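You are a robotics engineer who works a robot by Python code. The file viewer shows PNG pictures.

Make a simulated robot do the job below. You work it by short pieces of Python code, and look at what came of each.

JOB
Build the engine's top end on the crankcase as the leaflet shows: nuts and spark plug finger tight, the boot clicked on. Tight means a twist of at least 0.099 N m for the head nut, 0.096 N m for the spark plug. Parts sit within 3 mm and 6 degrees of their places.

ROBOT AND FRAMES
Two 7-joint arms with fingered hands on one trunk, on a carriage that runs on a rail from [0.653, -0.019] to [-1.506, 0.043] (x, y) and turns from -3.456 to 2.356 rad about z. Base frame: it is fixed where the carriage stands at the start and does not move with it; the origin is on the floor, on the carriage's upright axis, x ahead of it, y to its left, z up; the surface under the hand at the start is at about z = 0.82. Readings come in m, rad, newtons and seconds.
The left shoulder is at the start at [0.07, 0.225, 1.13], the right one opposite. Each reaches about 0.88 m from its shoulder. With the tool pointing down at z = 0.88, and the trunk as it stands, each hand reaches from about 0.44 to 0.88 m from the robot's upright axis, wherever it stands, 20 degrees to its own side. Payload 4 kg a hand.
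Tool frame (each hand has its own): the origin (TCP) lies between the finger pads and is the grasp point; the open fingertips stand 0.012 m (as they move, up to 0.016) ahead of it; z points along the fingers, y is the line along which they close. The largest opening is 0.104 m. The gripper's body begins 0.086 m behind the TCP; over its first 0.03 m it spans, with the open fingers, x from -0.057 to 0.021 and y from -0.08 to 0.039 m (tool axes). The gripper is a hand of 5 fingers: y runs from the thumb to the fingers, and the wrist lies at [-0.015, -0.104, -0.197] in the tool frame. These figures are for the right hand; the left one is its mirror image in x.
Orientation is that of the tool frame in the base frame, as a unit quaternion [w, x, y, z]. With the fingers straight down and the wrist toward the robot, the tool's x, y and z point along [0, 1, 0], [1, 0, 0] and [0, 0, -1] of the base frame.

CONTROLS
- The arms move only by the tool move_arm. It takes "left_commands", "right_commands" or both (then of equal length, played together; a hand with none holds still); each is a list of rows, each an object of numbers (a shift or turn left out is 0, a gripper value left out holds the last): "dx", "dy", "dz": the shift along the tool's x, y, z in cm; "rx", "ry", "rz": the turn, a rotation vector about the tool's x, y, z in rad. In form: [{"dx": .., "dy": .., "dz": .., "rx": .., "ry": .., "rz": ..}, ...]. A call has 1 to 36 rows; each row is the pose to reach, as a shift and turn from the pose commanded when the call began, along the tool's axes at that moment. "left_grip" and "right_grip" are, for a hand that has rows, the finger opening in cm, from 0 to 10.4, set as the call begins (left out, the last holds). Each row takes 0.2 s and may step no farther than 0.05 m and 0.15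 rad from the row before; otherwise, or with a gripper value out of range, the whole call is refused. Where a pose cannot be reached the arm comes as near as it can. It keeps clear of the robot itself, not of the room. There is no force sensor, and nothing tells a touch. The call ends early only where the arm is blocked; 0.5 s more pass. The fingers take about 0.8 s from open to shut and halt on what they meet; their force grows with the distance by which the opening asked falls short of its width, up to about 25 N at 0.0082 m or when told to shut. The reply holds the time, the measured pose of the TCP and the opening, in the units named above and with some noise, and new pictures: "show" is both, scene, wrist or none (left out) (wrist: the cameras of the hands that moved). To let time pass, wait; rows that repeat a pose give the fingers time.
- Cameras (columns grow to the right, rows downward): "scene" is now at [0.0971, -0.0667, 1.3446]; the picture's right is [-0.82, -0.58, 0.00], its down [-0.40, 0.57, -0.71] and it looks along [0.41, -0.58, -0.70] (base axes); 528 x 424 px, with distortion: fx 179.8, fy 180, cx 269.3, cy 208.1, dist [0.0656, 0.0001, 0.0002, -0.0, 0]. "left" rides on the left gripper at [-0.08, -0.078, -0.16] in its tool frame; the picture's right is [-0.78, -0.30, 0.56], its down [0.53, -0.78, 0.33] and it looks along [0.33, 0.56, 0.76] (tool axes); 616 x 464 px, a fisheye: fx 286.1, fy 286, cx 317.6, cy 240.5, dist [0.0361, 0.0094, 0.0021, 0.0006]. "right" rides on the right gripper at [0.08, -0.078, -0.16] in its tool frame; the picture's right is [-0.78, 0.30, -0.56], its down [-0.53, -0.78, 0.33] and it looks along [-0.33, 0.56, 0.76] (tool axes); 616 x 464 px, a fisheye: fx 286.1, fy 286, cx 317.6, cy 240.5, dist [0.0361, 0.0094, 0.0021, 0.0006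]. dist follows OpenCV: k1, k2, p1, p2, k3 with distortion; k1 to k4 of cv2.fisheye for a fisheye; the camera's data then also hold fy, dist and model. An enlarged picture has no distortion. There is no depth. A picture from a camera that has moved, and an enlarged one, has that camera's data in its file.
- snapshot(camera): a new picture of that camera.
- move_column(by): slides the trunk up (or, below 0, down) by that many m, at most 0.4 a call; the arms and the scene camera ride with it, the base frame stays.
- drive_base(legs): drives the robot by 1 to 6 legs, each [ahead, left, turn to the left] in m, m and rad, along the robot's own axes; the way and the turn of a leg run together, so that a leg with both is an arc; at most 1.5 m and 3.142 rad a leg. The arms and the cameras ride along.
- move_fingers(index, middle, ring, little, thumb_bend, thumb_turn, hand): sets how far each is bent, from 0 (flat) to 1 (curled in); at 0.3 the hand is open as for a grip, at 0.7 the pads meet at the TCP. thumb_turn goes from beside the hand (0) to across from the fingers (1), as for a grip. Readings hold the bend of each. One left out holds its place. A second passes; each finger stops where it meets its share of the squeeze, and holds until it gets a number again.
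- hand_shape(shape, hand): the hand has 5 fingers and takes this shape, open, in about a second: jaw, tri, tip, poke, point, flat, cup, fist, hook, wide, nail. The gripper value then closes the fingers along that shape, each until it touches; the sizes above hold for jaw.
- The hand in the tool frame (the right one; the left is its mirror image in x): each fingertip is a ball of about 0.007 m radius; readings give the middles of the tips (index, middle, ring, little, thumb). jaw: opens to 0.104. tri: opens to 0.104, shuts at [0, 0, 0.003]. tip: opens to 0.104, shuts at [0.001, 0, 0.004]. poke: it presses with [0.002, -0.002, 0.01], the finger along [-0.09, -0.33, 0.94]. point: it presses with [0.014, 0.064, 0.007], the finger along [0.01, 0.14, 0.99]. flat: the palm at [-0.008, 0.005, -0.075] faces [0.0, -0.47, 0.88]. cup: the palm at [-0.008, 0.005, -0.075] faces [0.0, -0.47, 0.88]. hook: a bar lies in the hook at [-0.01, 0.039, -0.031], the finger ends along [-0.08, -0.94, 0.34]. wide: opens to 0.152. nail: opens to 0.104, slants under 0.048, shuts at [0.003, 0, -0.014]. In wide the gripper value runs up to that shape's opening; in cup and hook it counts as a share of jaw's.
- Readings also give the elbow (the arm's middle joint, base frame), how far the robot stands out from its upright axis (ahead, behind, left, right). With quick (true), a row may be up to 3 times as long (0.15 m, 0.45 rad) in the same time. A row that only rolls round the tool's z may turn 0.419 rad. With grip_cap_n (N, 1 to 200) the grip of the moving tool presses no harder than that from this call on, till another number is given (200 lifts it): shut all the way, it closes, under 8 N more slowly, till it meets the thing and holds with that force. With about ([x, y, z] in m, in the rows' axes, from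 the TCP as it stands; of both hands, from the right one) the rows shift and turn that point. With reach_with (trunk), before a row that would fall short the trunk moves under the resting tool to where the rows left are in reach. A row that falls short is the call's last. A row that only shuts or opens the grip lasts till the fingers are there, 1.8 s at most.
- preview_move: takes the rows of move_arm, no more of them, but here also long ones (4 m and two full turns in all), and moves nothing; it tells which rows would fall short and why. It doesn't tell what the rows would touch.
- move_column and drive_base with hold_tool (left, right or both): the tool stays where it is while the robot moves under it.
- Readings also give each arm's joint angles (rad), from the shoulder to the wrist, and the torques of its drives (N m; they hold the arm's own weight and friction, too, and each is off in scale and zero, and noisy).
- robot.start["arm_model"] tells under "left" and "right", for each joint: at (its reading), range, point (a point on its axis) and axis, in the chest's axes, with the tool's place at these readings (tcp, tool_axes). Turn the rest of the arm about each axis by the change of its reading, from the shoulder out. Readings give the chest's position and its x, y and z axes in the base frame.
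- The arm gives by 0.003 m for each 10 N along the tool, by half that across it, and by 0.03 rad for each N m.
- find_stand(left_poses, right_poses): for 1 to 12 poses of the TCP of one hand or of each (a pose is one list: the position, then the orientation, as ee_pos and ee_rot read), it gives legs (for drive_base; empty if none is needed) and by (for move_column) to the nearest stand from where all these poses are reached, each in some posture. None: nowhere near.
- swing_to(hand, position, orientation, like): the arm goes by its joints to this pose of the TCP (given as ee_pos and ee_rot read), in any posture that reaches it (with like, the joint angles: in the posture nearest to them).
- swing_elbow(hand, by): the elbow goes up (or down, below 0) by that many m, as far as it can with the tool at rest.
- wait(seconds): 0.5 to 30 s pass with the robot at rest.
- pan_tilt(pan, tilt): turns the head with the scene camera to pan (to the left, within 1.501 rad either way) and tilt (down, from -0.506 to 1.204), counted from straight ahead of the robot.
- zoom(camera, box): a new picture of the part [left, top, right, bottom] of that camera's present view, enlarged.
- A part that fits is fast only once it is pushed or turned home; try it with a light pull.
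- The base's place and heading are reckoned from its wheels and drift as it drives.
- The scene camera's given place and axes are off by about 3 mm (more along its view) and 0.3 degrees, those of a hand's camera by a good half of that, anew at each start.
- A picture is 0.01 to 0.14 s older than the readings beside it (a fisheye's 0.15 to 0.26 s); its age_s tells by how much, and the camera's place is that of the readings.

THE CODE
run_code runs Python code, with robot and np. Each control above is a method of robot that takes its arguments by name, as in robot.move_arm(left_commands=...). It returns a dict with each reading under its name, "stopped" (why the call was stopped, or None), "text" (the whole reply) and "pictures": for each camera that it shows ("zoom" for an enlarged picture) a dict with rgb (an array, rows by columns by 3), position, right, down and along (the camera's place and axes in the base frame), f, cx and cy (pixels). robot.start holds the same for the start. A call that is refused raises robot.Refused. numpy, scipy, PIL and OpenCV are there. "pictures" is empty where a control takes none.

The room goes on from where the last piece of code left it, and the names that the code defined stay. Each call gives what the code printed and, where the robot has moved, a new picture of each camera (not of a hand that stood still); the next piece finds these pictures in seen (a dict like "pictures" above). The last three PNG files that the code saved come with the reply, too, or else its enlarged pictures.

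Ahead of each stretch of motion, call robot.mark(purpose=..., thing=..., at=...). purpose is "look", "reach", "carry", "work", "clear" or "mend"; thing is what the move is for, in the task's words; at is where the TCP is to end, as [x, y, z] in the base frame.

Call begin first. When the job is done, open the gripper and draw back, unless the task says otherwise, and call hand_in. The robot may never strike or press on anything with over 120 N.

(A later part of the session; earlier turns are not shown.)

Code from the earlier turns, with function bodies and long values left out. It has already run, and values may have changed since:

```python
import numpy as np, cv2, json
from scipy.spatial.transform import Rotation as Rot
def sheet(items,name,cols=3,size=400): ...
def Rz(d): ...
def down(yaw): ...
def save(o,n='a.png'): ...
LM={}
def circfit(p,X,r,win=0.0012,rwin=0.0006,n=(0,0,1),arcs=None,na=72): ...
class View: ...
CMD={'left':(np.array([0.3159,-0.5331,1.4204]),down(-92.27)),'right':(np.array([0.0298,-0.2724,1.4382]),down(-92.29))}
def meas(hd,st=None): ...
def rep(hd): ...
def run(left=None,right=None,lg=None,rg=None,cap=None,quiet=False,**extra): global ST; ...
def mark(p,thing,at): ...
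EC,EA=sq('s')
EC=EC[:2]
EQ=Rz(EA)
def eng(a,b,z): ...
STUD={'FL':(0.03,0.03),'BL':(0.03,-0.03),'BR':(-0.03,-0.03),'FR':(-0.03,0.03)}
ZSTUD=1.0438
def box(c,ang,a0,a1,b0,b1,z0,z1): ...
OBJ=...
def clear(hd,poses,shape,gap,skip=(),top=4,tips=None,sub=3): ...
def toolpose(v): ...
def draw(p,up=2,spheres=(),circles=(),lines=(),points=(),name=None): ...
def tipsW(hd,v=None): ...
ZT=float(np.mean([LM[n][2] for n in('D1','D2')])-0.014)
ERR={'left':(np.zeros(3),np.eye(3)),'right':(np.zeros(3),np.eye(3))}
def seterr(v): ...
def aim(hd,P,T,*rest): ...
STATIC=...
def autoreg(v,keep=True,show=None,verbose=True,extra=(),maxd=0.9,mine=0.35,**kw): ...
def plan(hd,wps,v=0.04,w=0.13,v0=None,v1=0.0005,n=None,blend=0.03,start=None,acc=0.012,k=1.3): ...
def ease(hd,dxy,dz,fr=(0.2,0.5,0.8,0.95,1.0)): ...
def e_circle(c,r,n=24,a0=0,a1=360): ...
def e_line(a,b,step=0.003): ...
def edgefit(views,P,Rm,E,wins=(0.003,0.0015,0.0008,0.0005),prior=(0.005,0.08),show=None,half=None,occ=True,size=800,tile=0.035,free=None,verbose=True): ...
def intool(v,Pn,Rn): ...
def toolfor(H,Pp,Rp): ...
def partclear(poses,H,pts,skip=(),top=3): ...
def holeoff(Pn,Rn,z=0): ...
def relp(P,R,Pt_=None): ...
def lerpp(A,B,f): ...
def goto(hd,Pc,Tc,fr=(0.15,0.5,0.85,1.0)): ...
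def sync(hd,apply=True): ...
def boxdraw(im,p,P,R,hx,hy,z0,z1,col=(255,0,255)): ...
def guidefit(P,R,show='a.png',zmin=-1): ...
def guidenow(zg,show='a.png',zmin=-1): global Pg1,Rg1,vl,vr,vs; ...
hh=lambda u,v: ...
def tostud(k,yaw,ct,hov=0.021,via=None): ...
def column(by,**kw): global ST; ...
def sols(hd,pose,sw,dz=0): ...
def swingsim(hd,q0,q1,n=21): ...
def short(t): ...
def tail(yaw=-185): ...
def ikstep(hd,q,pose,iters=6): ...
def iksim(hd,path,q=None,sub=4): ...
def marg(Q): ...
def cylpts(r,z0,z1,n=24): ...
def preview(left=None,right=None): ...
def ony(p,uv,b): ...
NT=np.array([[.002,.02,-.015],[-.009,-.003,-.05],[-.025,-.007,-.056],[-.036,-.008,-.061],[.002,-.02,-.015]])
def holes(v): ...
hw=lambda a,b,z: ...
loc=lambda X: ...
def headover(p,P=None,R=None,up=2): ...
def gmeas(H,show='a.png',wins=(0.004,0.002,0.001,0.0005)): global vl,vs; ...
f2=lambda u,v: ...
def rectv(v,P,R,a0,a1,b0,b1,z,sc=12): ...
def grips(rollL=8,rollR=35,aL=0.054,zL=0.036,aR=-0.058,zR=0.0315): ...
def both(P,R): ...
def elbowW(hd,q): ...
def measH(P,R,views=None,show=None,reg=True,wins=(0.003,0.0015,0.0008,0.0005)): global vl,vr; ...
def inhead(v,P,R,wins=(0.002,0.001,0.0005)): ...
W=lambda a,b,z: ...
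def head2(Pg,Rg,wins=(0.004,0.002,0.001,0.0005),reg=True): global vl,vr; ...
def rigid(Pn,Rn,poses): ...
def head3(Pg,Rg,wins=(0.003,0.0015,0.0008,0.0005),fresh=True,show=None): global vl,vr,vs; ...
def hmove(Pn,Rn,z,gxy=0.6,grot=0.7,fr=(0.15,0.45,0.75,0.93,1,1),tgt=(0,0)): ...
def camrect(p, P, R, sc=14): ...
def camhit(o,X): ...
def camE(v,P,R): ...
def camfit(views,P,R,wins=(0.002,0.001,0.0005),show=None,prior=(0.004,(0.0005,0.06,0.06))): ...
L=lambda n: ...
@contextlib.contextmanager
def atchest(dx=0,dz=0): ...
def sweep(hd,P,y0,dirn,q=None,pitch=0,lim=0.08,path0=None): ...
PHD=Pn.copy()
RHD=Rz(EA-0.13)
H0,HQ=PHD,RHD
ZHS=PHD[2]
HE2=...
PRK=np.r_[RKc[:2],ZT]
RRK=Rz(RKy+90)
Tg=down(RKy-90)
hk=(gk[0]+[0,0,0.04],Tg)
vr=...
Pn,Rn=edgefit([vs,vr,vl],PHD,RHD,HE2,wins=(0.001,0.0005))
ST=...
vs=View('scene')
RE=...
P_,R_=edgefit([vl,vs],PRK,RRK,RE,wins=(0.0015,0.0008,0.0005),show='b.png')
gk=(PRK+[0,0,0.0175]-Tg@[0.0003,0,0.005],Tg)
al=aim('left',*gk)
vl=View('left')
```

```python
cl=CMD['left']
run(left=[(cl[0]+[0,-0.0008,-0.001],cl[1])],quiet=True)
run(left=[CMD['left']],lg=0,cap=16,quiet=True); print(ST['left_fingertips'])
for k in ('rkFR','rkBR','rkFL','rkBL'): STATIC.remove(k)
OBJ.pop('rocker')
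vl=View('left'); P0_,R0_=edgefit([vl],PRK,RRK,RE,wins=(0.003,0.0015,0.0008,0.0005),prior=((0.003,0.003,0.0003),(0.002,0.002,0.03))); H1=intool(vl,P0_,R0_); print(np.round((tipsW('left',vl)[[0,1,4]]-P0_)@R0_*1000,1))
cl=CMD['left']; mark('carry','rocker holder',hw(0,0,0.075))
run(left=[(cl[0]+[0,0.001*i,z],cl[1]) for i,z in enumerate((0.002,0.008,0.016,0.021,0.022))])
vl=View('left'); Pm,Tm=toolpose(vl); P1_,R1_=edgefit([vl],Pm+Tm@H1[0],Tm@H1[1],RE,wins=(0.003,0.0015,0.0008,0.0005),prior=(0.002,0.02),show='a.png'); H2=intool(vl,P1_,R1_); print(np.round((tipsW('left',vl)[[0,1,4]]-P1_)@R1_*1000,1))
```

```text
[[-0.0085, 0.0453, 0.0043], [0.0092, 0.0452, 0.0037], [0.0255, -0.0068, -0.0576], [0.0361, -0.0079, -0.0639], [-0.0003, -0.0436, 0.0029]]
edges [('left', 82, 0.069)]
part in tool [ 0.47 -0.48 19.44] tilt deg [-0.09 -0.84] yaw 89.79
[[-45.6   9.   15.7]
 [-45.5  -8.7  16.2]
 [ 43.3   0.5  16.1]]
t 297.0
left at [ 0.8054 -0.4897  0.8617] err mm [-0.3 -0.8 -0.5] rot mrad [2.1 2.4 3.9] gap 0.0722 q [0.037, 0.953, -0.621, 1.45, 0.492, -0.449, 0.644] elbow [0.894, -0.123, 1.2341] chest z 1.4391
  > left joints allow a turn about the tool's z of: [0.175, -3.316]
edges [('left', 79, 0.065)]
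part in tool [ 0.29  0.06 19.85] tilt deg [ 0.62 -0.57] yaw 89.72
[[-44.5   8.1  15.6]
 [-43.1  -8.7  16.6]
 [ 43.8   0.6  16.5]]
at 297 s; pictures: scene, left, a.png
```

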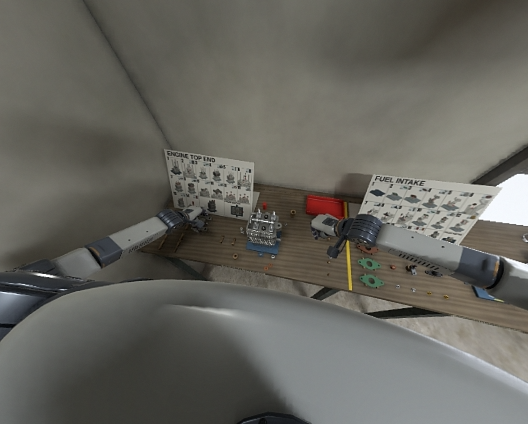

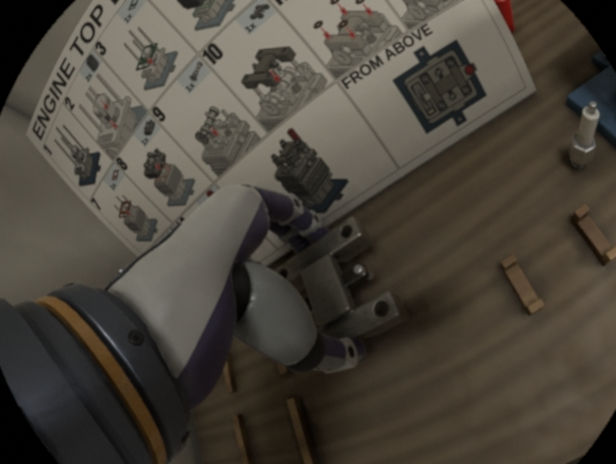

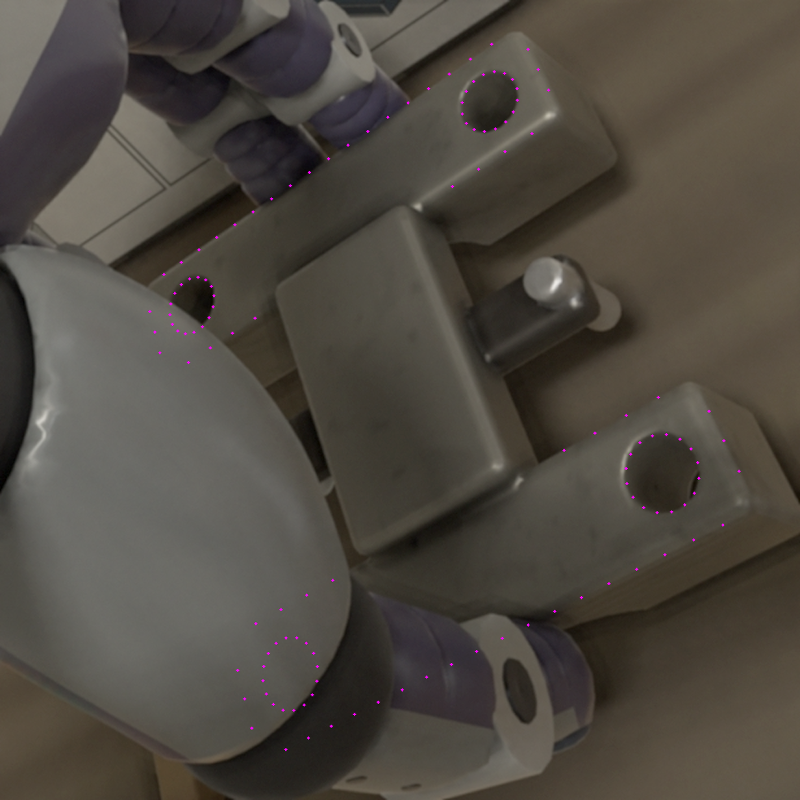

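```python
HRK=H2
ERR['left']=(np.array([0.0003,0.0003,-0.0003]),Rot.from_rotvec([0.002,0.0,0.0]).as_matrix())
tg=aim('left',*toolfor(HRK,eng(0,0,ZSTUD+0.008),Rz(EA))); cl=CMD['left']
pl=plan('left',[(np.array([0.74,-0.465,1.09]),lerpp(cl,tg,.55)[1],.1),(tg[0]+[0.03,0,0.012],tg[1],.02),tg],v=0.036,w=0.13,v0=0.004,acc=0.009); pl+=[pl[-1]]
rp=np.array([[a,b,z] for a in np.linspace(-.039,.039,9) for b in np.linspace(-.039,.039,9) for z in(0,0.022)])
low=(tg[0]-[0,0,0.045],tg[1]); tl=np.array(ST['left_fingertips'])*[-1,1,1]
Q,wv=iksim('left',pl+[low]); print(len(pl),wv,marg(Q),np.round(Q[-1],2),clear('left',pl+[low],'tri',.075,tips=tl),partclear(pl,HRK,rp,top=5))
t=short(preview(pl+[low])); print(t)
def rkm(Pg,Rg,show=None,wins=(0.003,0.0015,0.0008,0.0005)):
    global vs,vl,vr
    vs=View('scene'); vl=View('left'); vr=View('right')
    for v in (vs,vl,vr): autoreg(v,keep=False,win=.004,mine=.3,verbose=False)
    for v in (vl,vr,vs):
        P_,R_=edgefit([v],Pg,Rg,RE,wins=wins,prior=((0.003,0.003,0.002),0.01)); print('  ',relp(P_,R_))
    P_,R_=edgefit([vs,vl,vr],Pg,Rg,RE,wins=wins,prior=(0.003,0.03),show=show,size=660); print('all',relp(P_,R_)); holeoff(P_,R_); return P_,R_
if t.startswith('every'):
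    run(left=pl)
    Pm,Tm=meas('left'); Pn,Rn=rkm(Pm+Tm@HRK[0],Tm@HRK[1],'a.png')
```

```text
20 0.0 [1.19 1.15 1.51 0.55 1.25 0.88 2.19] [ 0.68  0.75 -1.06  1.78  1.4  -1.05 -0.82] [(-3.2, 'cam', 'thumb'), (3.2, 'sprocket', 'thumb'), (10.1, 'pedFR', 'f0'), (10.4, 'pedBR', 'f1')] [(8.2, 'studFL'), (8.2, 'studFR'), (8.4, 'studBL'), (8.4, 'studBR'), (29.4, 'sprocket')]
every row is in reach
t 301.1
left at [ 0.4854 -0.4619  1.0731] err mm [0.4 1.3 0.7] rot mrad [2.3 2.  4.5] gap 0.0733 q [0.74, 0.782, -1.023, 1.871, 1.428, -1.117, -0.731] elbow [0.8419, -0.2775, 1.2586] chest z 1.4391
  > left joints allow a turn about the tool's z of: [2.793, -2.094]
edges [('left', 78, 0.111)]
   (array([0.19, 1.91, 7.86]), array([0.14, 0.16, 0.64]))
edges [('right', 40, 0.151)]
   (array([ 1.46, -1.3 ,  7.05]), array([ 0.7 ,  1.87, -0.01]))
edges [('scene', 72, 0.089)]
   (array([-0.36,  2.52,  8.33]), array([0.25, 0.74, 0.39]))
edges [('scene', 72, 0.15), ('left', 77, 0.122), ('right', 49, 0.148)]
all (array([-0.43,  1.7 ,  6.91]), array([0.3 , 0.91, 0.47]))
FL [-0.63  1.96  6.6 ]  BL [-0.14  1.96  6.28]  BR [-0.14  1.46  7.23]  FR [-0.63  1.47  7.55]
at 301 s; pictures: scene, left, a.png
```

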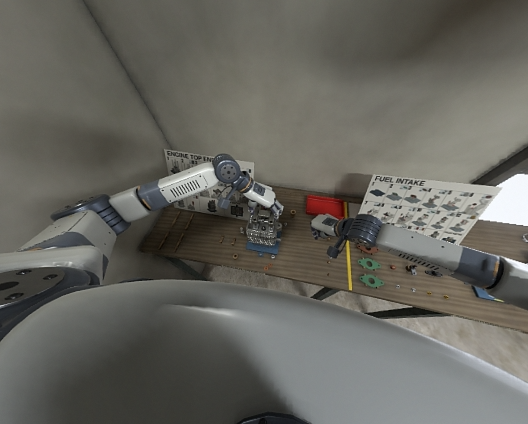

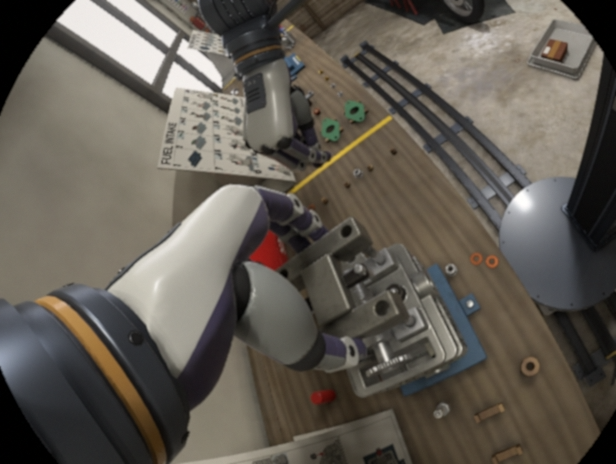

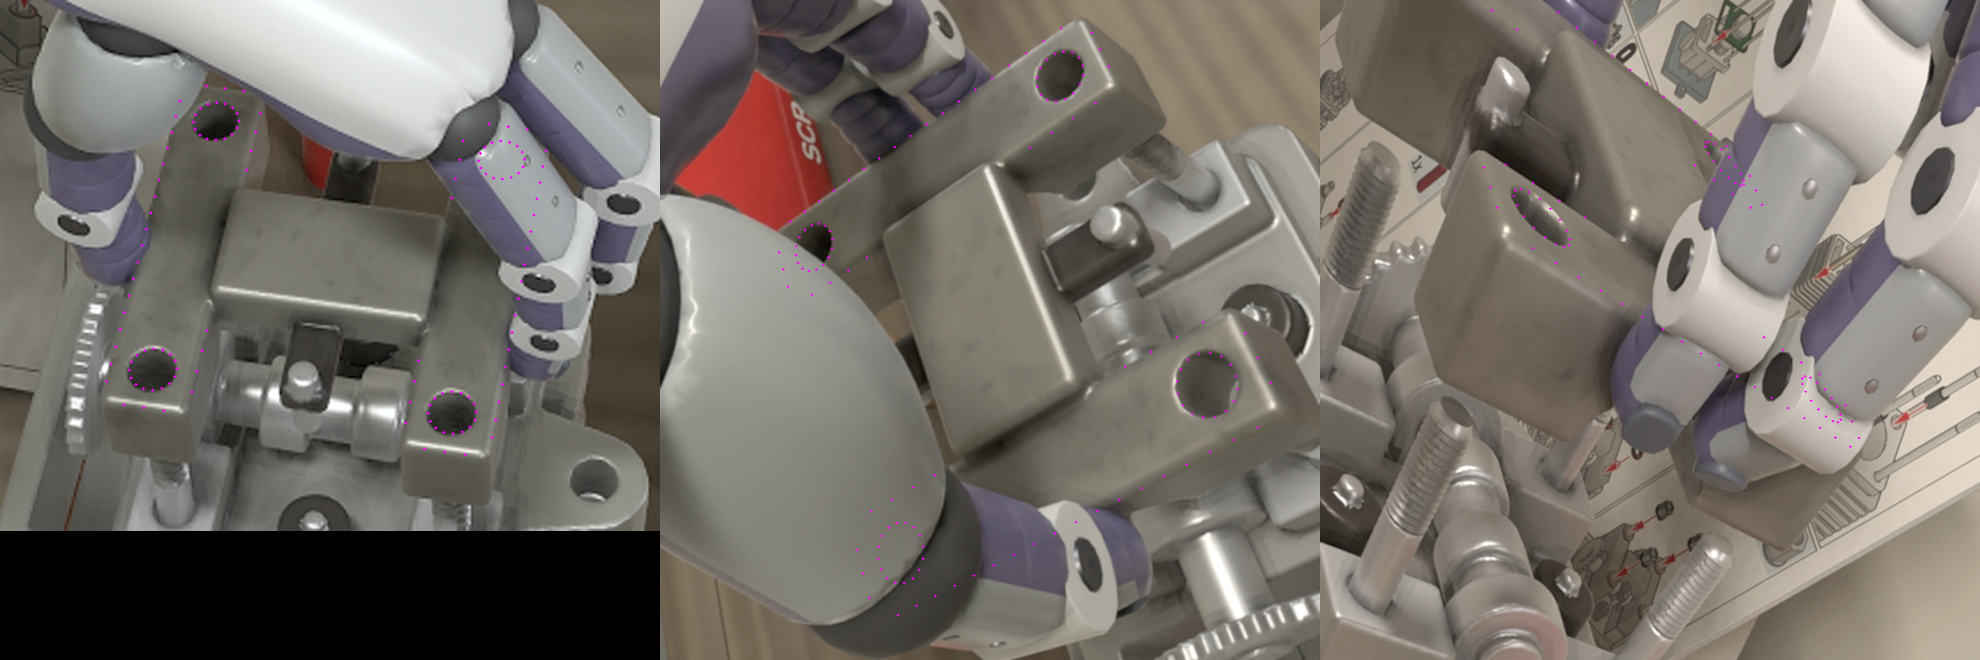

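```python
OBJ['cam']=box(PHD,EA,-0.037,0.035,-0.013,0.013,ZHS+0.039,ZHS+0.064)
def lmove(hd,Pn,Rn,Pt,Rt_,gxy=0.6,grot=0.6,fr=(0.15,0.45,0.75,0.93,1,1)):
    Pt=np.array(Pt,float); Pt[:2]=Pn[:2]+(Pt[:2]-Pn[:2])*gxy; Rt_=lerpp((Pn,Rn),(Pn,Rt_),grot)[1]; ps=[]
    for i,f in enumerate(fr):
        g=min(1,(i+1)/2); P,R=lerpp((Pn,Rn),(Pt,Rt_),g); P=P.copy(); P[2]=Pn[2]+(Pt[2]-Pn[2])*f; ps.append((P,R))
    return rigid(Pn,Rn,ps)[hd]
Pn=eng(-0.0001,0.0019,ZSTUD+0.0075); Rn=Rz(EA)@Rot.from_rotvec(np.radians([0.2,0.6,0.5])).as_matrix()
run(left=lmove('left',Pn,Rn,eng(0,0,ZSTUD+0.003),Rz(EA),fr=(0.2,0.6,0.9,1,1)))
Pn,Rn=rkm(eng(0,0,ZSTUD+0.003),Rz(EA))
```

```text
t 302.3
left at [ 0.485  -0.4661  1.067 ] err mm [ 0.1 -1.8 -0.9] rot mrad [-2.7 -1.6  1.3] gap 0.0733 q [0.742, 0.77, -1.031, 1.855, 1.417, -1.119, -0.744] elbow [0.84, -0.2752, 1.2557] chest z 1.4391
  > left joints allow a turn about the tool's z of: [2.793, -2.443]
edges [('left', 81, 0.11)]
   (array([-0.16, -0.79,  2.91]), array([-0.24, -0.17,  0.19]))
edges [('right', 68, 0.188)]
   (array([-33.24,  19.68,  14.82]), array([4.  , 0.85, 0.97]))
edges [('scene', 71, 0.083)]
   (array([-0.55, -0.59,  3.1 ]), array([ 0.18,  0.25, -0.02]))
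edges [('scene', 71, 0.1), ('left', 78, 0.112), ('right', 54, 0.123)]
all (array([-0.51, -0.93,  2.42]), array([-0.09,  0.34,  0.07]))
FL [-0.56 -0.88  2.2 ]  BL [-0.49 -0.88  2.29]  BR [-0.49 -0.95  2.65]  FR [-0.56 -0.95  2.55]
at 302 s; pictures: scene, left, 4329_zoom.png, 4330_zoom.png, 4331_zoom.png
```

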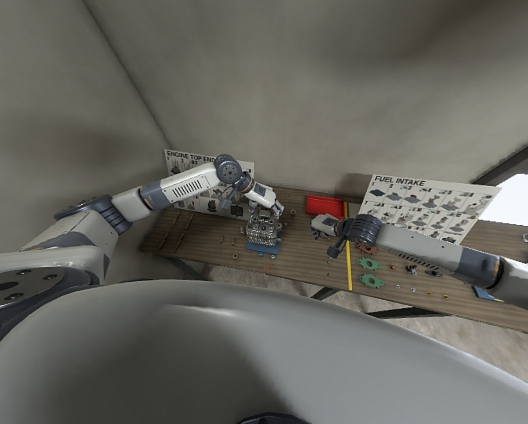

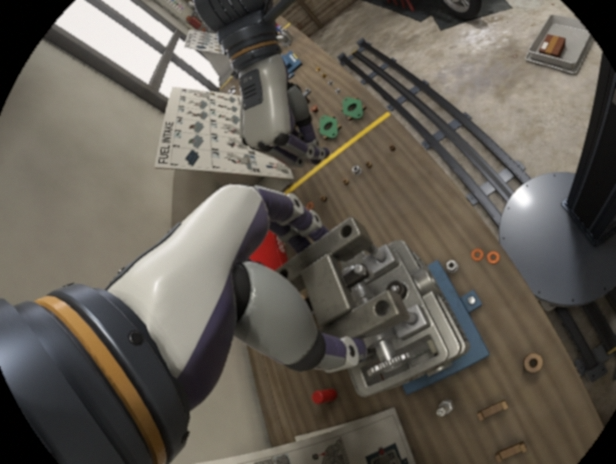

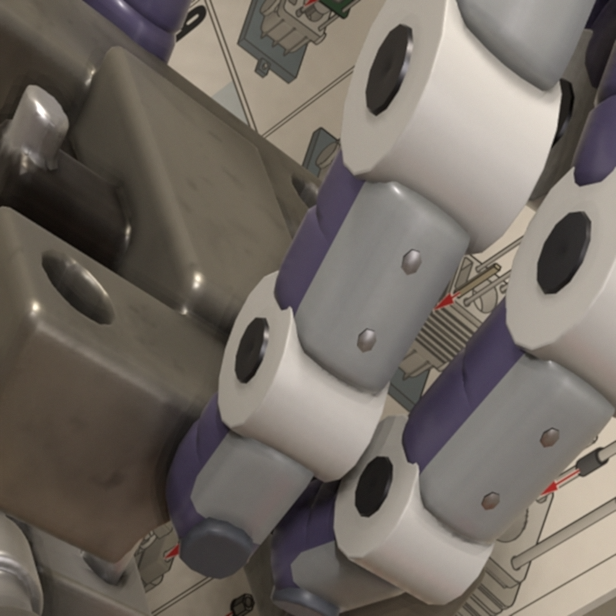

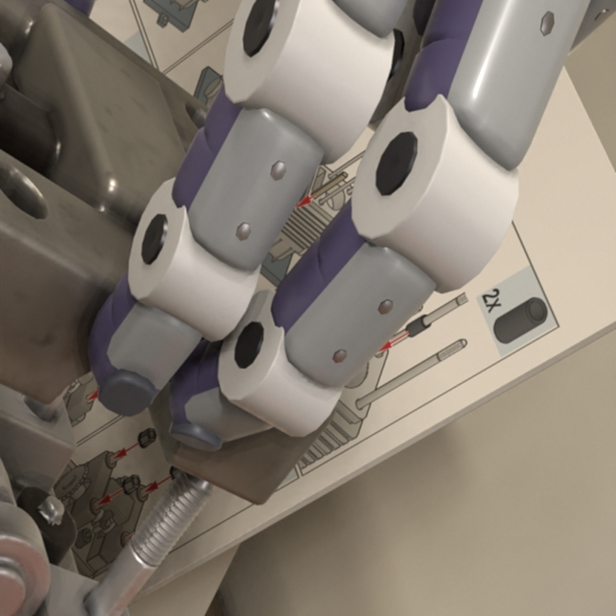

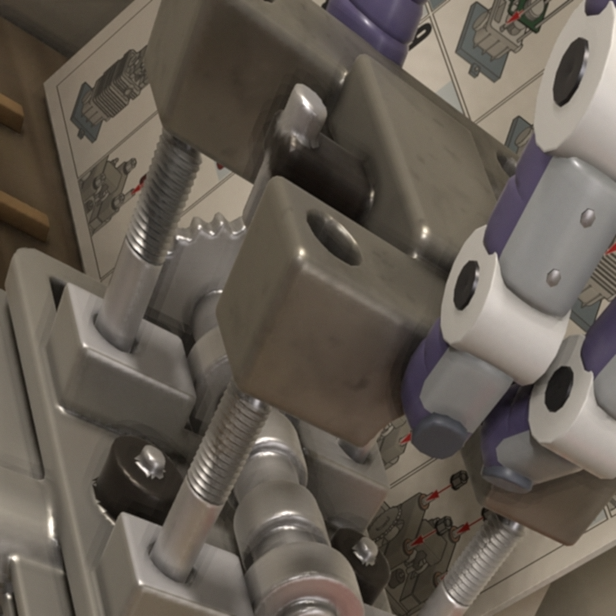

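```python
run(left=ease('left',[0.0002,0.0002],-0.012,fr=(0.12,0.32,0.58,0.85,1.0)))
def rkm(Pg,Rg,show=None,wins=(0.003,0.0015,0.0008,0.0005)):
    global vs,vl,vr
    vs=View('scene'); vl=View('left')
    for v in (vs,vl): autoreg(v,keep=False,win=.004,mine=.3,verbose=False)
    P_,R_=edgefit([vs,vl],Pg,Rg,RE,wins=wins,prior=(0.003,0.03),show=show,size=800); print('all',relp(P_,R_),loc(P_)); holeoff(P_,R_); return P_,R_
for k in ('sFL','sBL','sBR','sFR'): STATIC.remove(k)
Pm,Tm=meas('left'); Pn,Rn=rkm(Pm+Tm@HRK[0],Tm@HRK[1]); intool(vl,Pn,Rn);
```

```text
t 303.5
left at [ 0.4854 -0.4647  1.0556] err mm [ 0.3 -0.6 -0.3] rot mrad [ 0.1 -1.7  1.3] gap 0.0717 q [0.724, 0.764, -1.038, 1.834, 1.408, -1.101, -0.764] elbow [0.8369, -0.2732, 1.254] chest z 1.4391
  > left joints allow a turn about the tool's z of: [2.793, -2.618]
edges [('scene', 68, 0.093), ('left', 75, 0.106)]
all (array([-0.1 , -0.88, -8.89]), array([ 0.2 , -0.07, -0.13])) [-0.5 -0.1 80. ]
FL [-0.05 -0.95 -8.74]  BL [-0.19 -0.95 -8.95]  BR [-0.19 -0.81 -9.03]  FR [-0.05 -0.81 -8.82]  
part in tool [ 0.43  0.7  20.99] tilt deg [-0.08 -0.2 ] yaw -1.57
at 304 s; pictures: scene, left, 4353_zoom.png, 4354_zoom.png, 4355_zoom.png
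```

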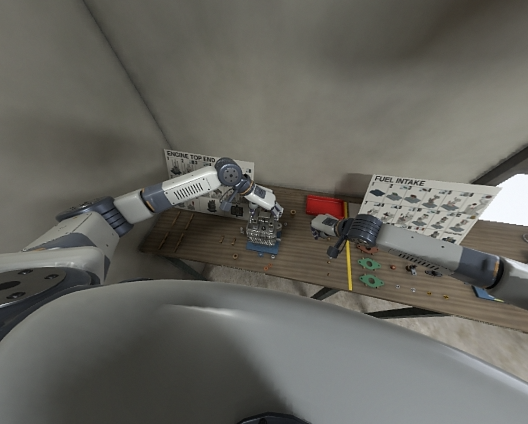

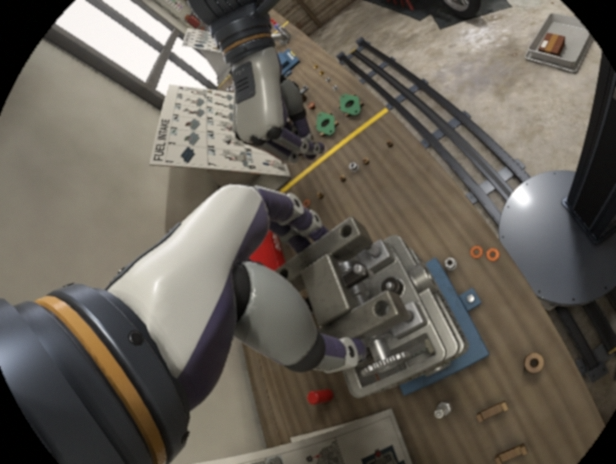

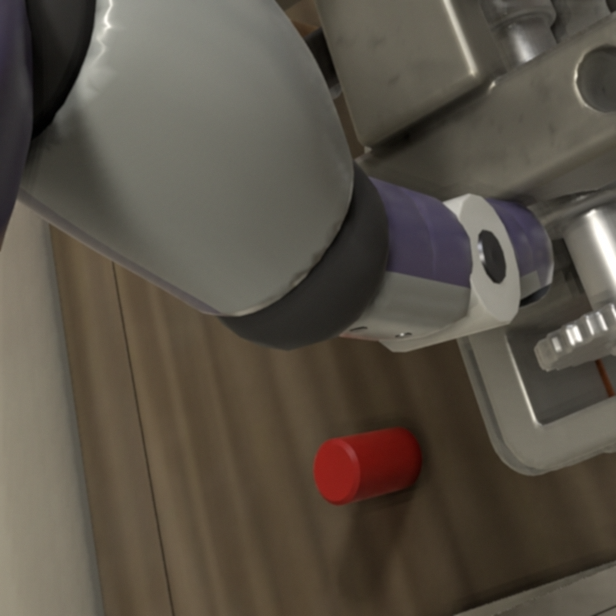

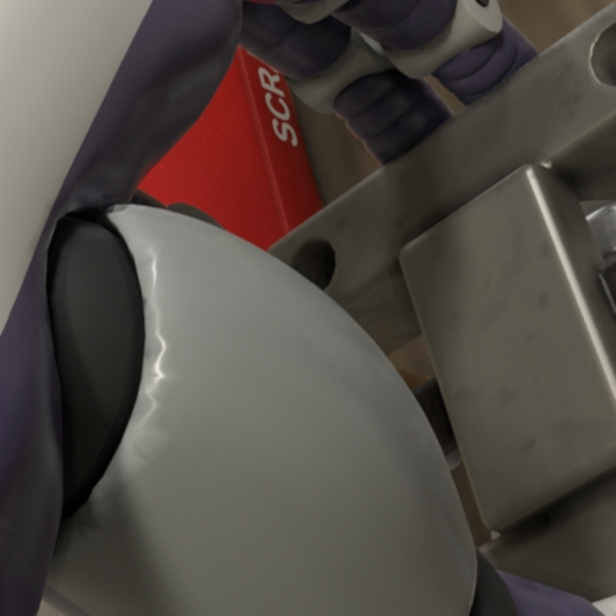

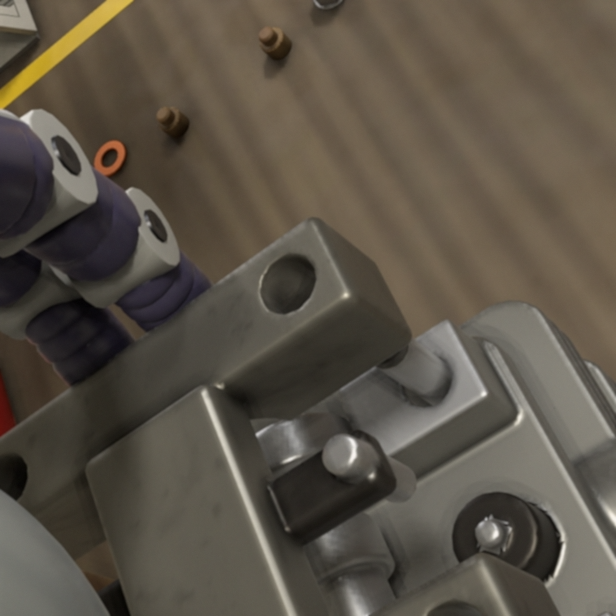

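```python
run(left=ease('left',[0.0,0.0003],-0.0268,fr=(0.08,0.24,0.45,0.66,0.83,0.94,1.0)))
Pm,Tm=meas('left'); Pn,Rn=rkm(Pm+Tm@HRK[0],Tm@HRK[1]); print([loc(x) for x in tipsW('left',vl)[[0,1,4]]])
vr=View('right')
sheet([draw(v.look(hw(0.02,0.01,0.062),0.05),1) for v in (vs,vl,vr)],'a.png',3,660)
```

```text
t 305.3
left at [ 0.4851 -0.4622  1.0287] err mm [-0.   1.6 -0.4] rot mrad [-2.7 -1.6  1.3] gap 0.0717 q [0.688, 0.749, -1.052, 1.794, 1.388, -1.063, -0.806] elbow [0.8365, -0.2706, 1.2422] chest z 1.4391
  > left joints allow a turn about the tool's z of: [2.793, -2.618]
edges [('scene', 63, 0.182), ('left', 68, 0.168)]
all (array([ -0.39,   0.14, -35.01]), array([ 0.25, -0.95,  0.  ])) [-0.8  0.9 53.9]
FL [ -0.39   0.15 -34.38]  BL [ -0.38   0.15 -34.64]  BR [ -0.38   0.15 -35.64]  FR [ -0.38   0.15 -35.37]  
[array([-44.9,   9.7,  69.4]), array([-43.6,  -7.1,  70.6]), array([42.7,  2. , 70.4])]
at 305 s; pictures: scene, left, a.png
```

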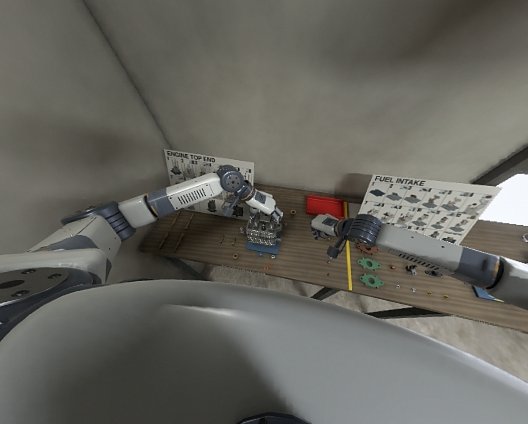

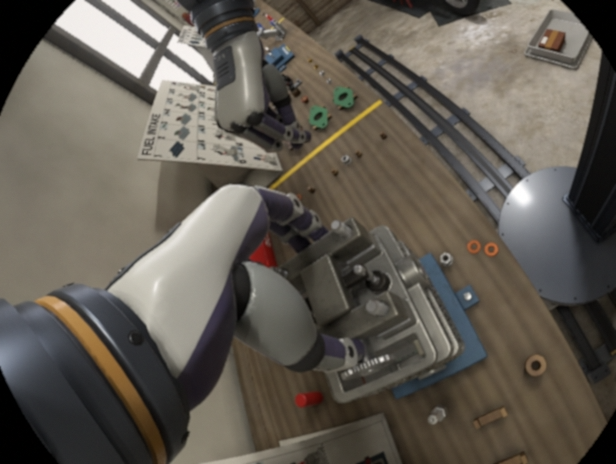

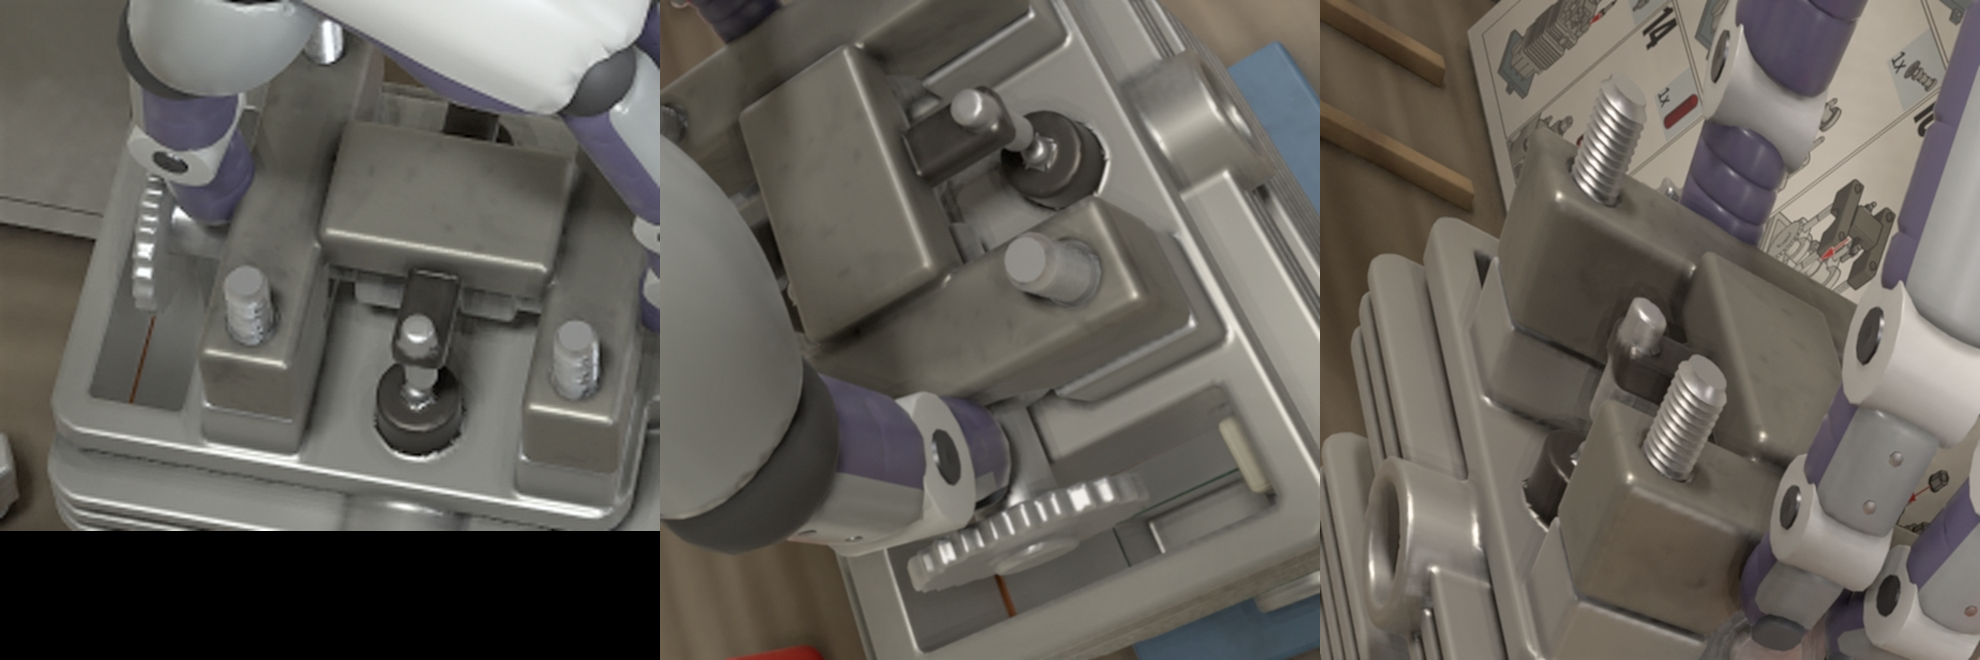

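```python
ZRK=ZHS+0.0522+0.0221; print(ZRK,ZSTUD-ZRK)
for s,n in((1,'railL'),(-1,'railR')): OBJ[n]=box(EC,EA,*sorted((s*0.0213,s*0.0387)),-0.039,0.039,ZRK-0.022,ZRK)
OBJ['bridge']=box(EC,EA,-0.023,0.023,-0.013,0.013,ZRK-0.01,ZRK+0.004); OBJ['adjust']=box(EC,EA,-0.004,0.004,-0.031,0.031,ZRK-0.01,ZRK+0.004)
WY={'W1':-45,'W2':-45,'W3':15,'W4':-45}; NC=np.array([0.002,0,-0.015])
def wgrasp(k,h=0.0045): T=down(WY[k]); return np.r_[LM[k][:2],ZT+h]-T@NC,T
for k in WY:
    g=wgrasp(k); print(k,clear('right',[(g[0]+[0,0,z],g[1]) for z in (0.003,0.1,0.2)],'nail',.027,tips=NT,top=4,skip=('table',)))
cl,cr=CMD['left'],CMD['right']
LW=(np.array([0.68,-0.44,0.985]),down(-140))
s0=(cl[0]+EQ@[-0.0012,0,0.0003],cl[1])
pl=[lerpp(cl,s0,.6),s0]+plan('left',[(s0[0]+[0,0,0.05],cl[1],.025),(np.array([0.63,-0.45,1.07]),lerpp(cl,LW,.6)[1],.05),LW],v=0.04,v0=0.004,start=s0,v1=0.002,k=2)
g=wgrasp('W1'); hv=(g[0]+[0,0,0.016],g[1])
pr=plan('right',[(g[0]+[-0.05,0.0,0.08],g[1],.04),aim('right',*hv)],v=0.035,n=len(pl)-1); pr+=[pr[-1]]
print(len(pl),len(pr),clear('left',pl,'tri',.082),clear('right',pr,'nail',.05,tips=NT*[1,1.8,1]))
for hd,p in(('left',pl),('right',pr+[g])):
    Q,wv=iksim(hd,p); print(wv,marg(Q),np.round(Q[-1],2))
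print(short(preview(pl,pr+[g])))
```

```text
1.0296 0.0146222765912154
W1 [(16.8, 'cylinder', 'palm'), (17.2, 'head', 'palm'), (21.6, 'N1', 'f2'), (22.2, 'headport', 'palm')]
W2 [(0.8, 'cylinder', 'palm'), (1.3, 'head', 'palm'), (11.7, 'cyltop', 'palm'), (11.9, 'headtop', 'palm')]
W3 [(18.3, 'N2', 'thumb'), (27.3, 'base', 'f0'), (27.8, 'headport', 'palm'), (32.0, 'boot', 'f3')]
W4 [(15.8, 'peg3', 'thumb'), (29.3, 'N3', 'f0'), (34.7, 'tray', 'f3'), (47.4, 'leaflet2', 'palm')]
12 13 [(-0.6, 'sprocket', 'thumb'), (0.1, 'railL', 'thumb'), (2.7, 'railR', 'f0'), (6.4, 'cam', 'thumb')] [(11.7, 'head', 'f0'), (12.5, 'table', 'thumb'), (15.6, 'cylinder', 'f0'), (23.0, 'headtop', 'f0')]
0.0 [1.46 1.15 1.51 0.52 1.42 0.9  2.19] [ 0.31  1.25 -0.93  1.9   1.27 -0.51 -0.36]
0.0 [1.51 0.68 1.06 0.55 2.23 1.14 2.18] [ 0.36  0.28 -1.5   1.46 -0.08 -0.72  0.82]
every row is in reach
at 305 s; pictures: scene
```

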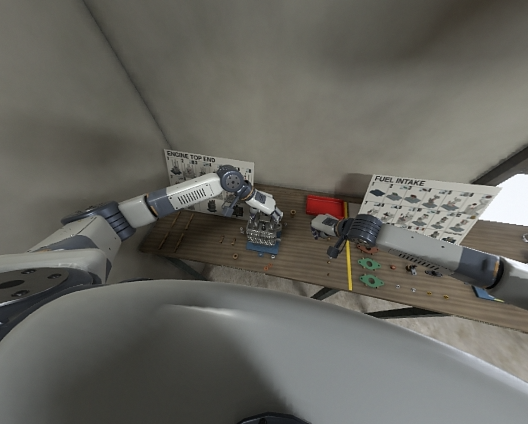

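```python
for k in('W1','W2'):
    for y in(-55,-65,-75,-90,-105,-120):
        WY[k]=y; g=wgrasp(k); print(k,y,clear('right',[(g[0]+[0,0,z],g[1]) for z in (0.003,0.1,0.2)],'nail',.027,tips=NT,top=3,skip=('table',)))
WY['W1']=-55; WY['W2']=-80
g=wgrasp('W1'); hv=(g[0]+[0,0,0.016],g[1])
pr=plan('right',[(g[0]+[-0.06,0.025,0.08],g[1],.04),aim('right',*hv)],v=0.035,n=len(pl)-1); pr+=[pr[-1]]
print(clear('right',pr,'nail',.05,tips=NT*[1,1.8,1]))
mark('clear','rocker holder',LW[0])
run(left=pl[:6],lg=8.1,quiet=True)
ST=robot.hand_shape(shape='nail',hand='right')
mark('reach','copper washer',g[0])
pl=plan('left',[(np.array([0.63,-0.45,1.07]),lerpp(CMD['left'],LW,.6)[1],.05),LW],v=0.04,v1=0.002,k=2,n=len(pr)-1)
run(left=pl,right=pr,rg=2.7); print(ST['right_fingertips'])
```

```text
W1 -55 [(18.8, 'N1', 'f2'), (19.8, 'cylinder', 'palm'), (20.1, 'head', 'palm')]
W1 -65 [(17.6, 'N1', 'f2'), (24.5, 'cylinder', 'palm'), (24.9, 'head', 'palm')]
W1 -75 [(18.2, 'N1', 'f2'), (21.1, 'headport', 'f0'), (24.2, 'base', 'f0')]
W1 -90 [(16.8, 'N1', 'f1'), (18.9, 'headport', 'f0'), (22.1, 'base', 'f0')]
W1 -105 [(13.3, 'N1', 'f0'), (22.3, 'base', 'f0'), (23.0, 'cylinder', 'f0')]
W1 -120 [(12.2, 'N1', 'f0'), (24.9, 'base', 'f0'), (26.7, 'cylinder', 'f0')]
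W2 -55 [(7.4, 'cylinder', 'palm'), (8.0, 'head', 'palm'), (13.1, 'N1', 'f1')]
W2 -65 [(8.4, 'headport', 'f0'), (10.0, 'N1', 'f0'), (12.9, 'cylinder', 'f0')]
W2 -75 [(5.5, 'N1', 'f0'), (7.9, 'headport', 'f0'), (9.1, 'cylinder', 'f0')]
W2 -90 [(0.6, 'N1', 'f0'), (6.1, 'cylinder', 'f0'), (6.5, 'head', 'f0')]
W2 -105 [(-0.6, 'N1', 'f0'), (6.4, 'cylinder', 'f0'), (6.8, 'head', 'f0')]
W2 -120 [(2.5, 'N1', 'f0'), (13.2, 'cylinder', 'f0'), (13.7, 'head', 'f0')]
[(12.5, 'table', 'f0'), (19.6, 'cylinder', 'palm'), (30.0, 'head', 'f0'), (30.1, 'N1', 'f2')]
t 311.2
left at [ 0.6805 -0.4389  0.9864] err mm [0.5 1.1 1.4] rot mrad [-4.3 -4.6 -1. ] gap 0.0817 q [0.319, 1.255, -0.941, 1.906, 1.265, -0.515, -0.346] elbow [0.9361, -0.1515, 1.3279] chest z 1.4385
right at [ 0.4628 -0.3342  0.8203] err mm [ 1.2 -0.6 -3.3] rot mrad [-2.4 -0.3  2.9] gap 0.0273 q [0.321, 0.269, -1.471, 1.513, -0.194, -0.859, 0.986] elbow [0.1004, -0.1785, 1.1244] chest z 1.4385
  > left joints allow a turn about the tool's z of: [3.142, 0.0]
  > right joints allow a turn about the tool's z of: [1.047, -1.047]
[[0.0014, 0.0206, -0.0148], [-0.0094, -0.0044, -0.0478], [-0.0249, -0.0065, -0.0554], [-0.0354, -0.0081, -0.0622], [0.0017, -0.022, -0.0145]]
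at 311 s; pictures: scene, right, left
```

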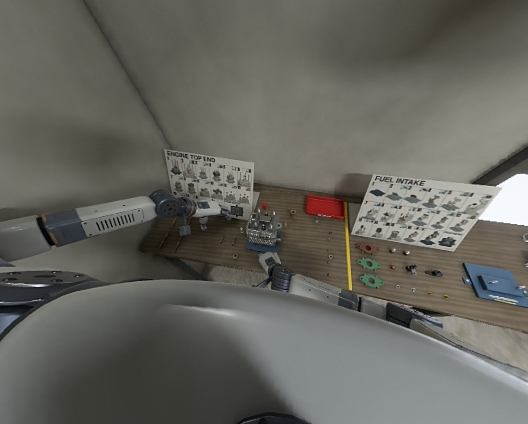

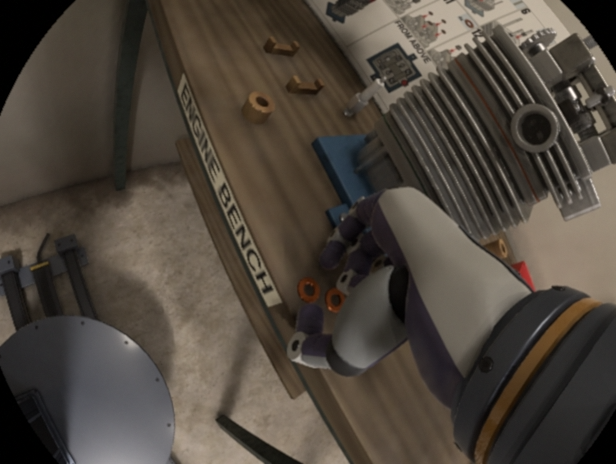

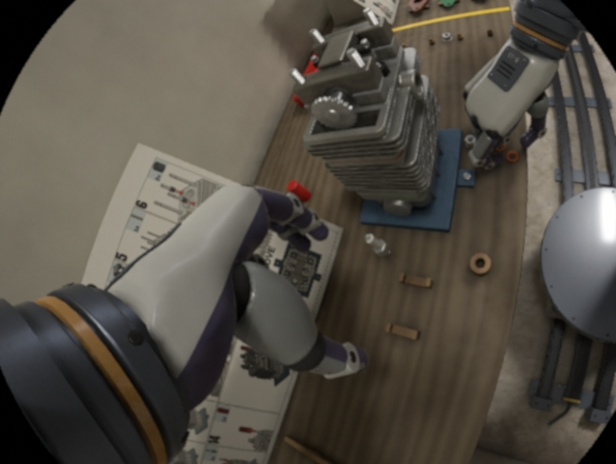

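```python
vs=View('scene'); vl=View('left'); vr=View('right')
for k in ('sFL','sBL','sBR','sFR'): STATIC.append(k)
for v in (vs,vl,vr): autoreg(v,keep=False,win=.005,mine=.3)
seterr(vr)
RE2=[e for e in RE if np.hypot(abs(e[0][0])-0.03,abs(e[0][1])-0.03)>0.006]
Pn,Rn=edgefit([vs,vl],eng(0,0,ZRK-0.0221),Rz(EA),RE2,wins=(0.002,0.001,0.0005),prior=(0.002,0.02)); print(relp(Pn,Rn),loc(Pn))
def wloc(v,k,r=0.0085):
    p=v.look(LM[k],0.03); c,rr,q=circfit(p,LM[k],r,win=0.003,rwin=0.0004); return c,rr,p
c,rr,p=wloc(vr,'W1'); tw=tipsW('right',vr); Pv,Tv=toolpose(vr); print((c-LM['W1'])*1000,rr,'mid-washer',((tw[0]+tw[4])/2-c)*1000,(tw[[0,4],2]-ZT)*1000)
sheet([draw(p,1,circles=[(c,rr)]),draw(vl.look(hw(0.02,0.0,0.062),0.06),1),draw(vr.look(hw(0.0,0.04,0.02),0.085),1)],'a.png',3,660)
```

```text
scene reg [ 0.07 -0.1  -0.09 -0.05 -0.1  -0.09] {'hold': 0.02, 'N4': 0.03}
left reg [-1.77 -2.25  0.14  1.1   0.38 -4.74] {'W1': 0.82, 'scF': 0.58, 'hold': 0.07, 'N4': 0.48, 'sFL': 0.25, 'sBL': 0.9, 'sBR': 0.07}
right reg [ 0.17  0.15  0.    0.02 -0.02  0.04] {'hold': 0.0}
right true [ 0.4623 -0.3347  0.8216] err mm [ 0.68 -1.06 -2.02] rot [-3.   3.5  3.3]
edges [('scene', 63, 0.164), ('left', 63, 0.072)]
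(array([ -0.26,   0.76, -37.8 ]), array([ 0.22, -0.91, -0.42])) [-0.7  1.6 51.1]
[ 0.8261 -0.3579  0.    ] 0.008716409354333068 mid-washer [-0.3598 -0.7135 14.9797] [17.3005 16.9338]
at 311 s; pictures: a.png
```

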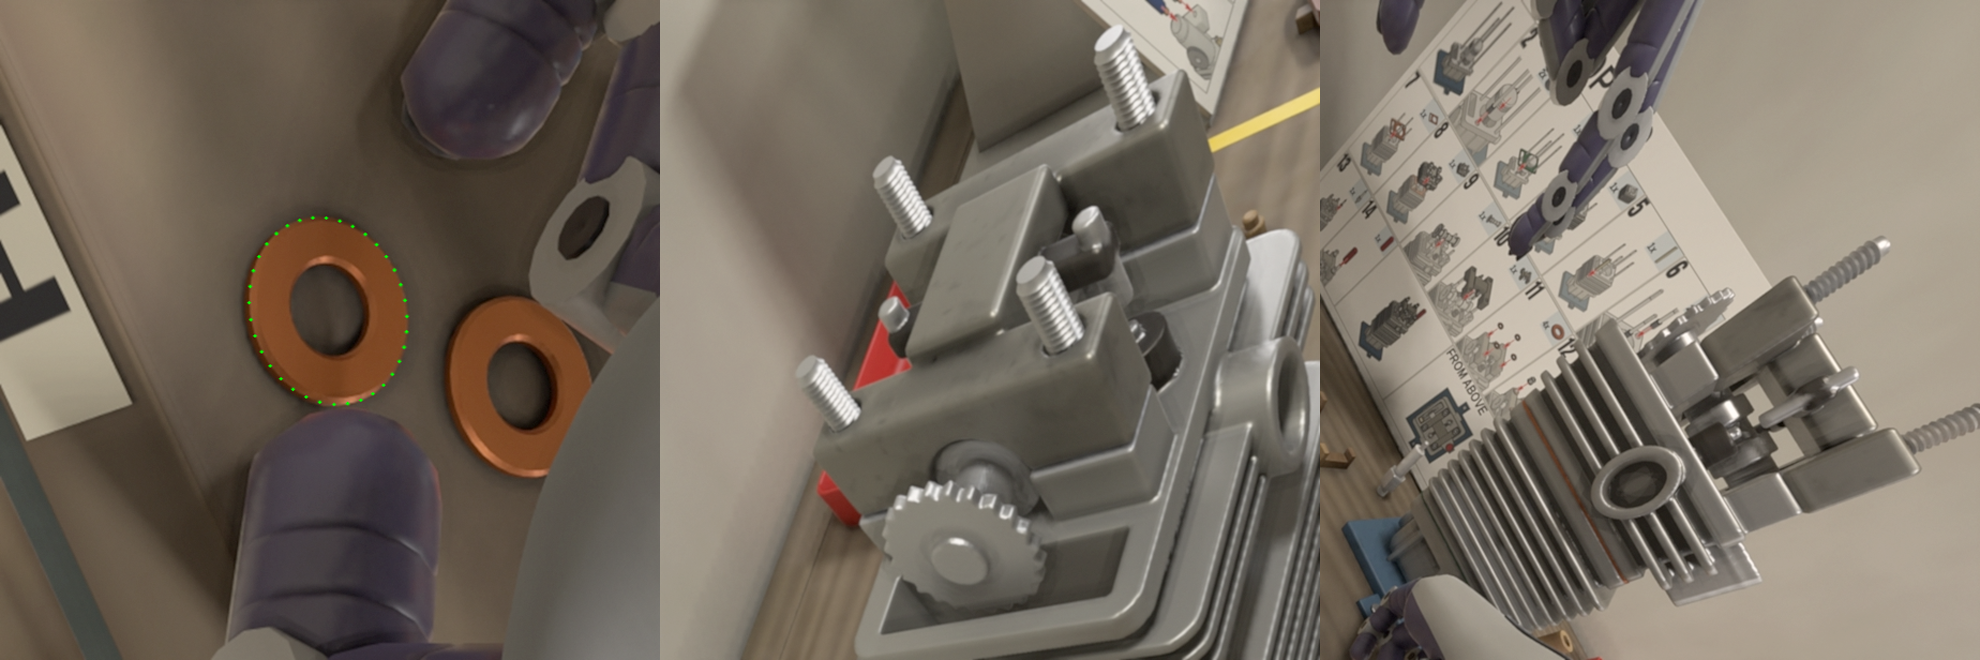

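```python
run(right=ease('right',[0.0002,0.0004],-0.0123,fr=(0.25,0.6,0.88,1.0)))
print(ST['right_fingertips'][0],ST['right_fingertips'][4])
run(right=[CMD['right']],rg=0,cap=5)
print(ST['right_fingertips'][0],ST['right_fingertips'][4])
vr=View('right'); p=vr.look(LM['W1'],0.022); save(draw(p,1),'a.png')
```

```text
t 312.1
right at [ 0.4612 -0.3333  0.8118] err mm [-0.6 -0.1  0.5] rot mrad [-4.3 -0.9  4.8] gap 0.0276 q [0.311, 0.26, -1.468, 1.48, -0.211, -0.833, 0.995] elbow [0.0995, -0.1729, 1.1201] chest z 1.4385
  > right joints allow a turn about the tool's z of: [1.047, -1.047]
[0.0014, 0.0206, -0.0148] [0.0017, -0.022, -0.0145]
t 312.9
right at [ 0.4623 -0.3343  0.812 ] err mm [ 0.5 -1.1  0.7] rot mrad [-6.2 -1.5  2.9] gap 0.0187 q [0.311, 0.258, -1.468, 1.478, -0.213, -0.829, 0.995] elbow [0.1013, -0.1749, 1.1222] chest z 1.4383
  > right joints allow a turn about the tool's z of: [1.047, -1.047]
[0.0027, 0.0136, -0.0143] [0.0039, -0.0165, -0.0153]
at 313 s; pictures: scene, right, a.png
```

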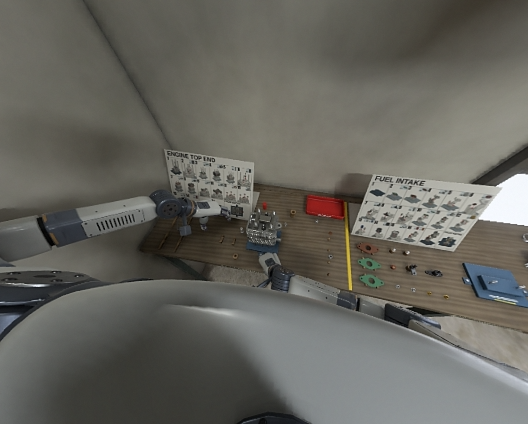

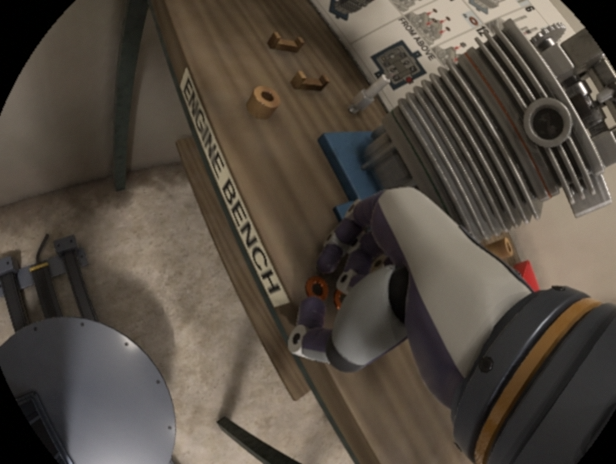

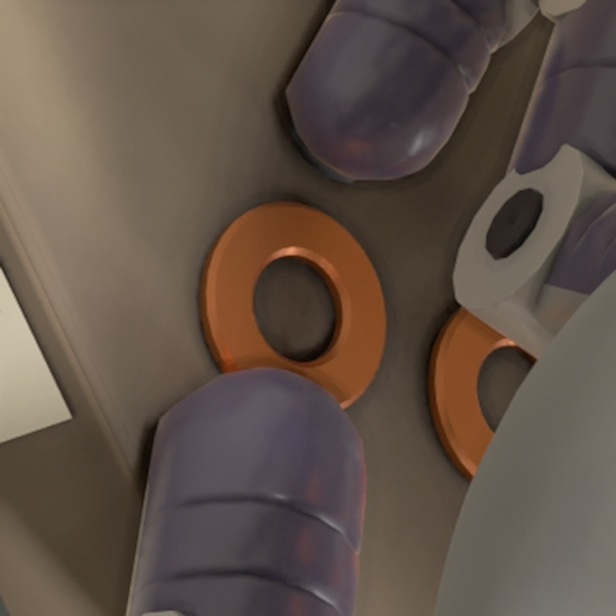

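```python
cr=CMD['right']
run(right=[(cr[0]+[0,0,z],cr[1]) for z in (0.001,0.0018,0.0018,0.0018)])
print(ST['right_fingertips'][0],ST['right_fingertips'][4])
vr=View('right'); p=vr.look(LM['W1'],0.022); save(draw(p,1),'a.png')
```

```text
t 314.2
right at [ 0.4636 -0.3332  0.8139] err mm [1.8 0.  0.8] rot mrad [-4.3 -0.9  4.8] gap 0.0118 q [0.309, 0.258, -1.468, 1.482, -0.209, -0.834, 0.993] elbow [0.1013, -0.1749, 1.1222] chest z 1.4383
  > right joints allow a turn about the tool's z of: [1.047, -1.047]
[0.0045, 0.0095, -0.014] [0.0035, -0.0178, -0.0146]
at 314 s; pictures: scene, right, a.png
```

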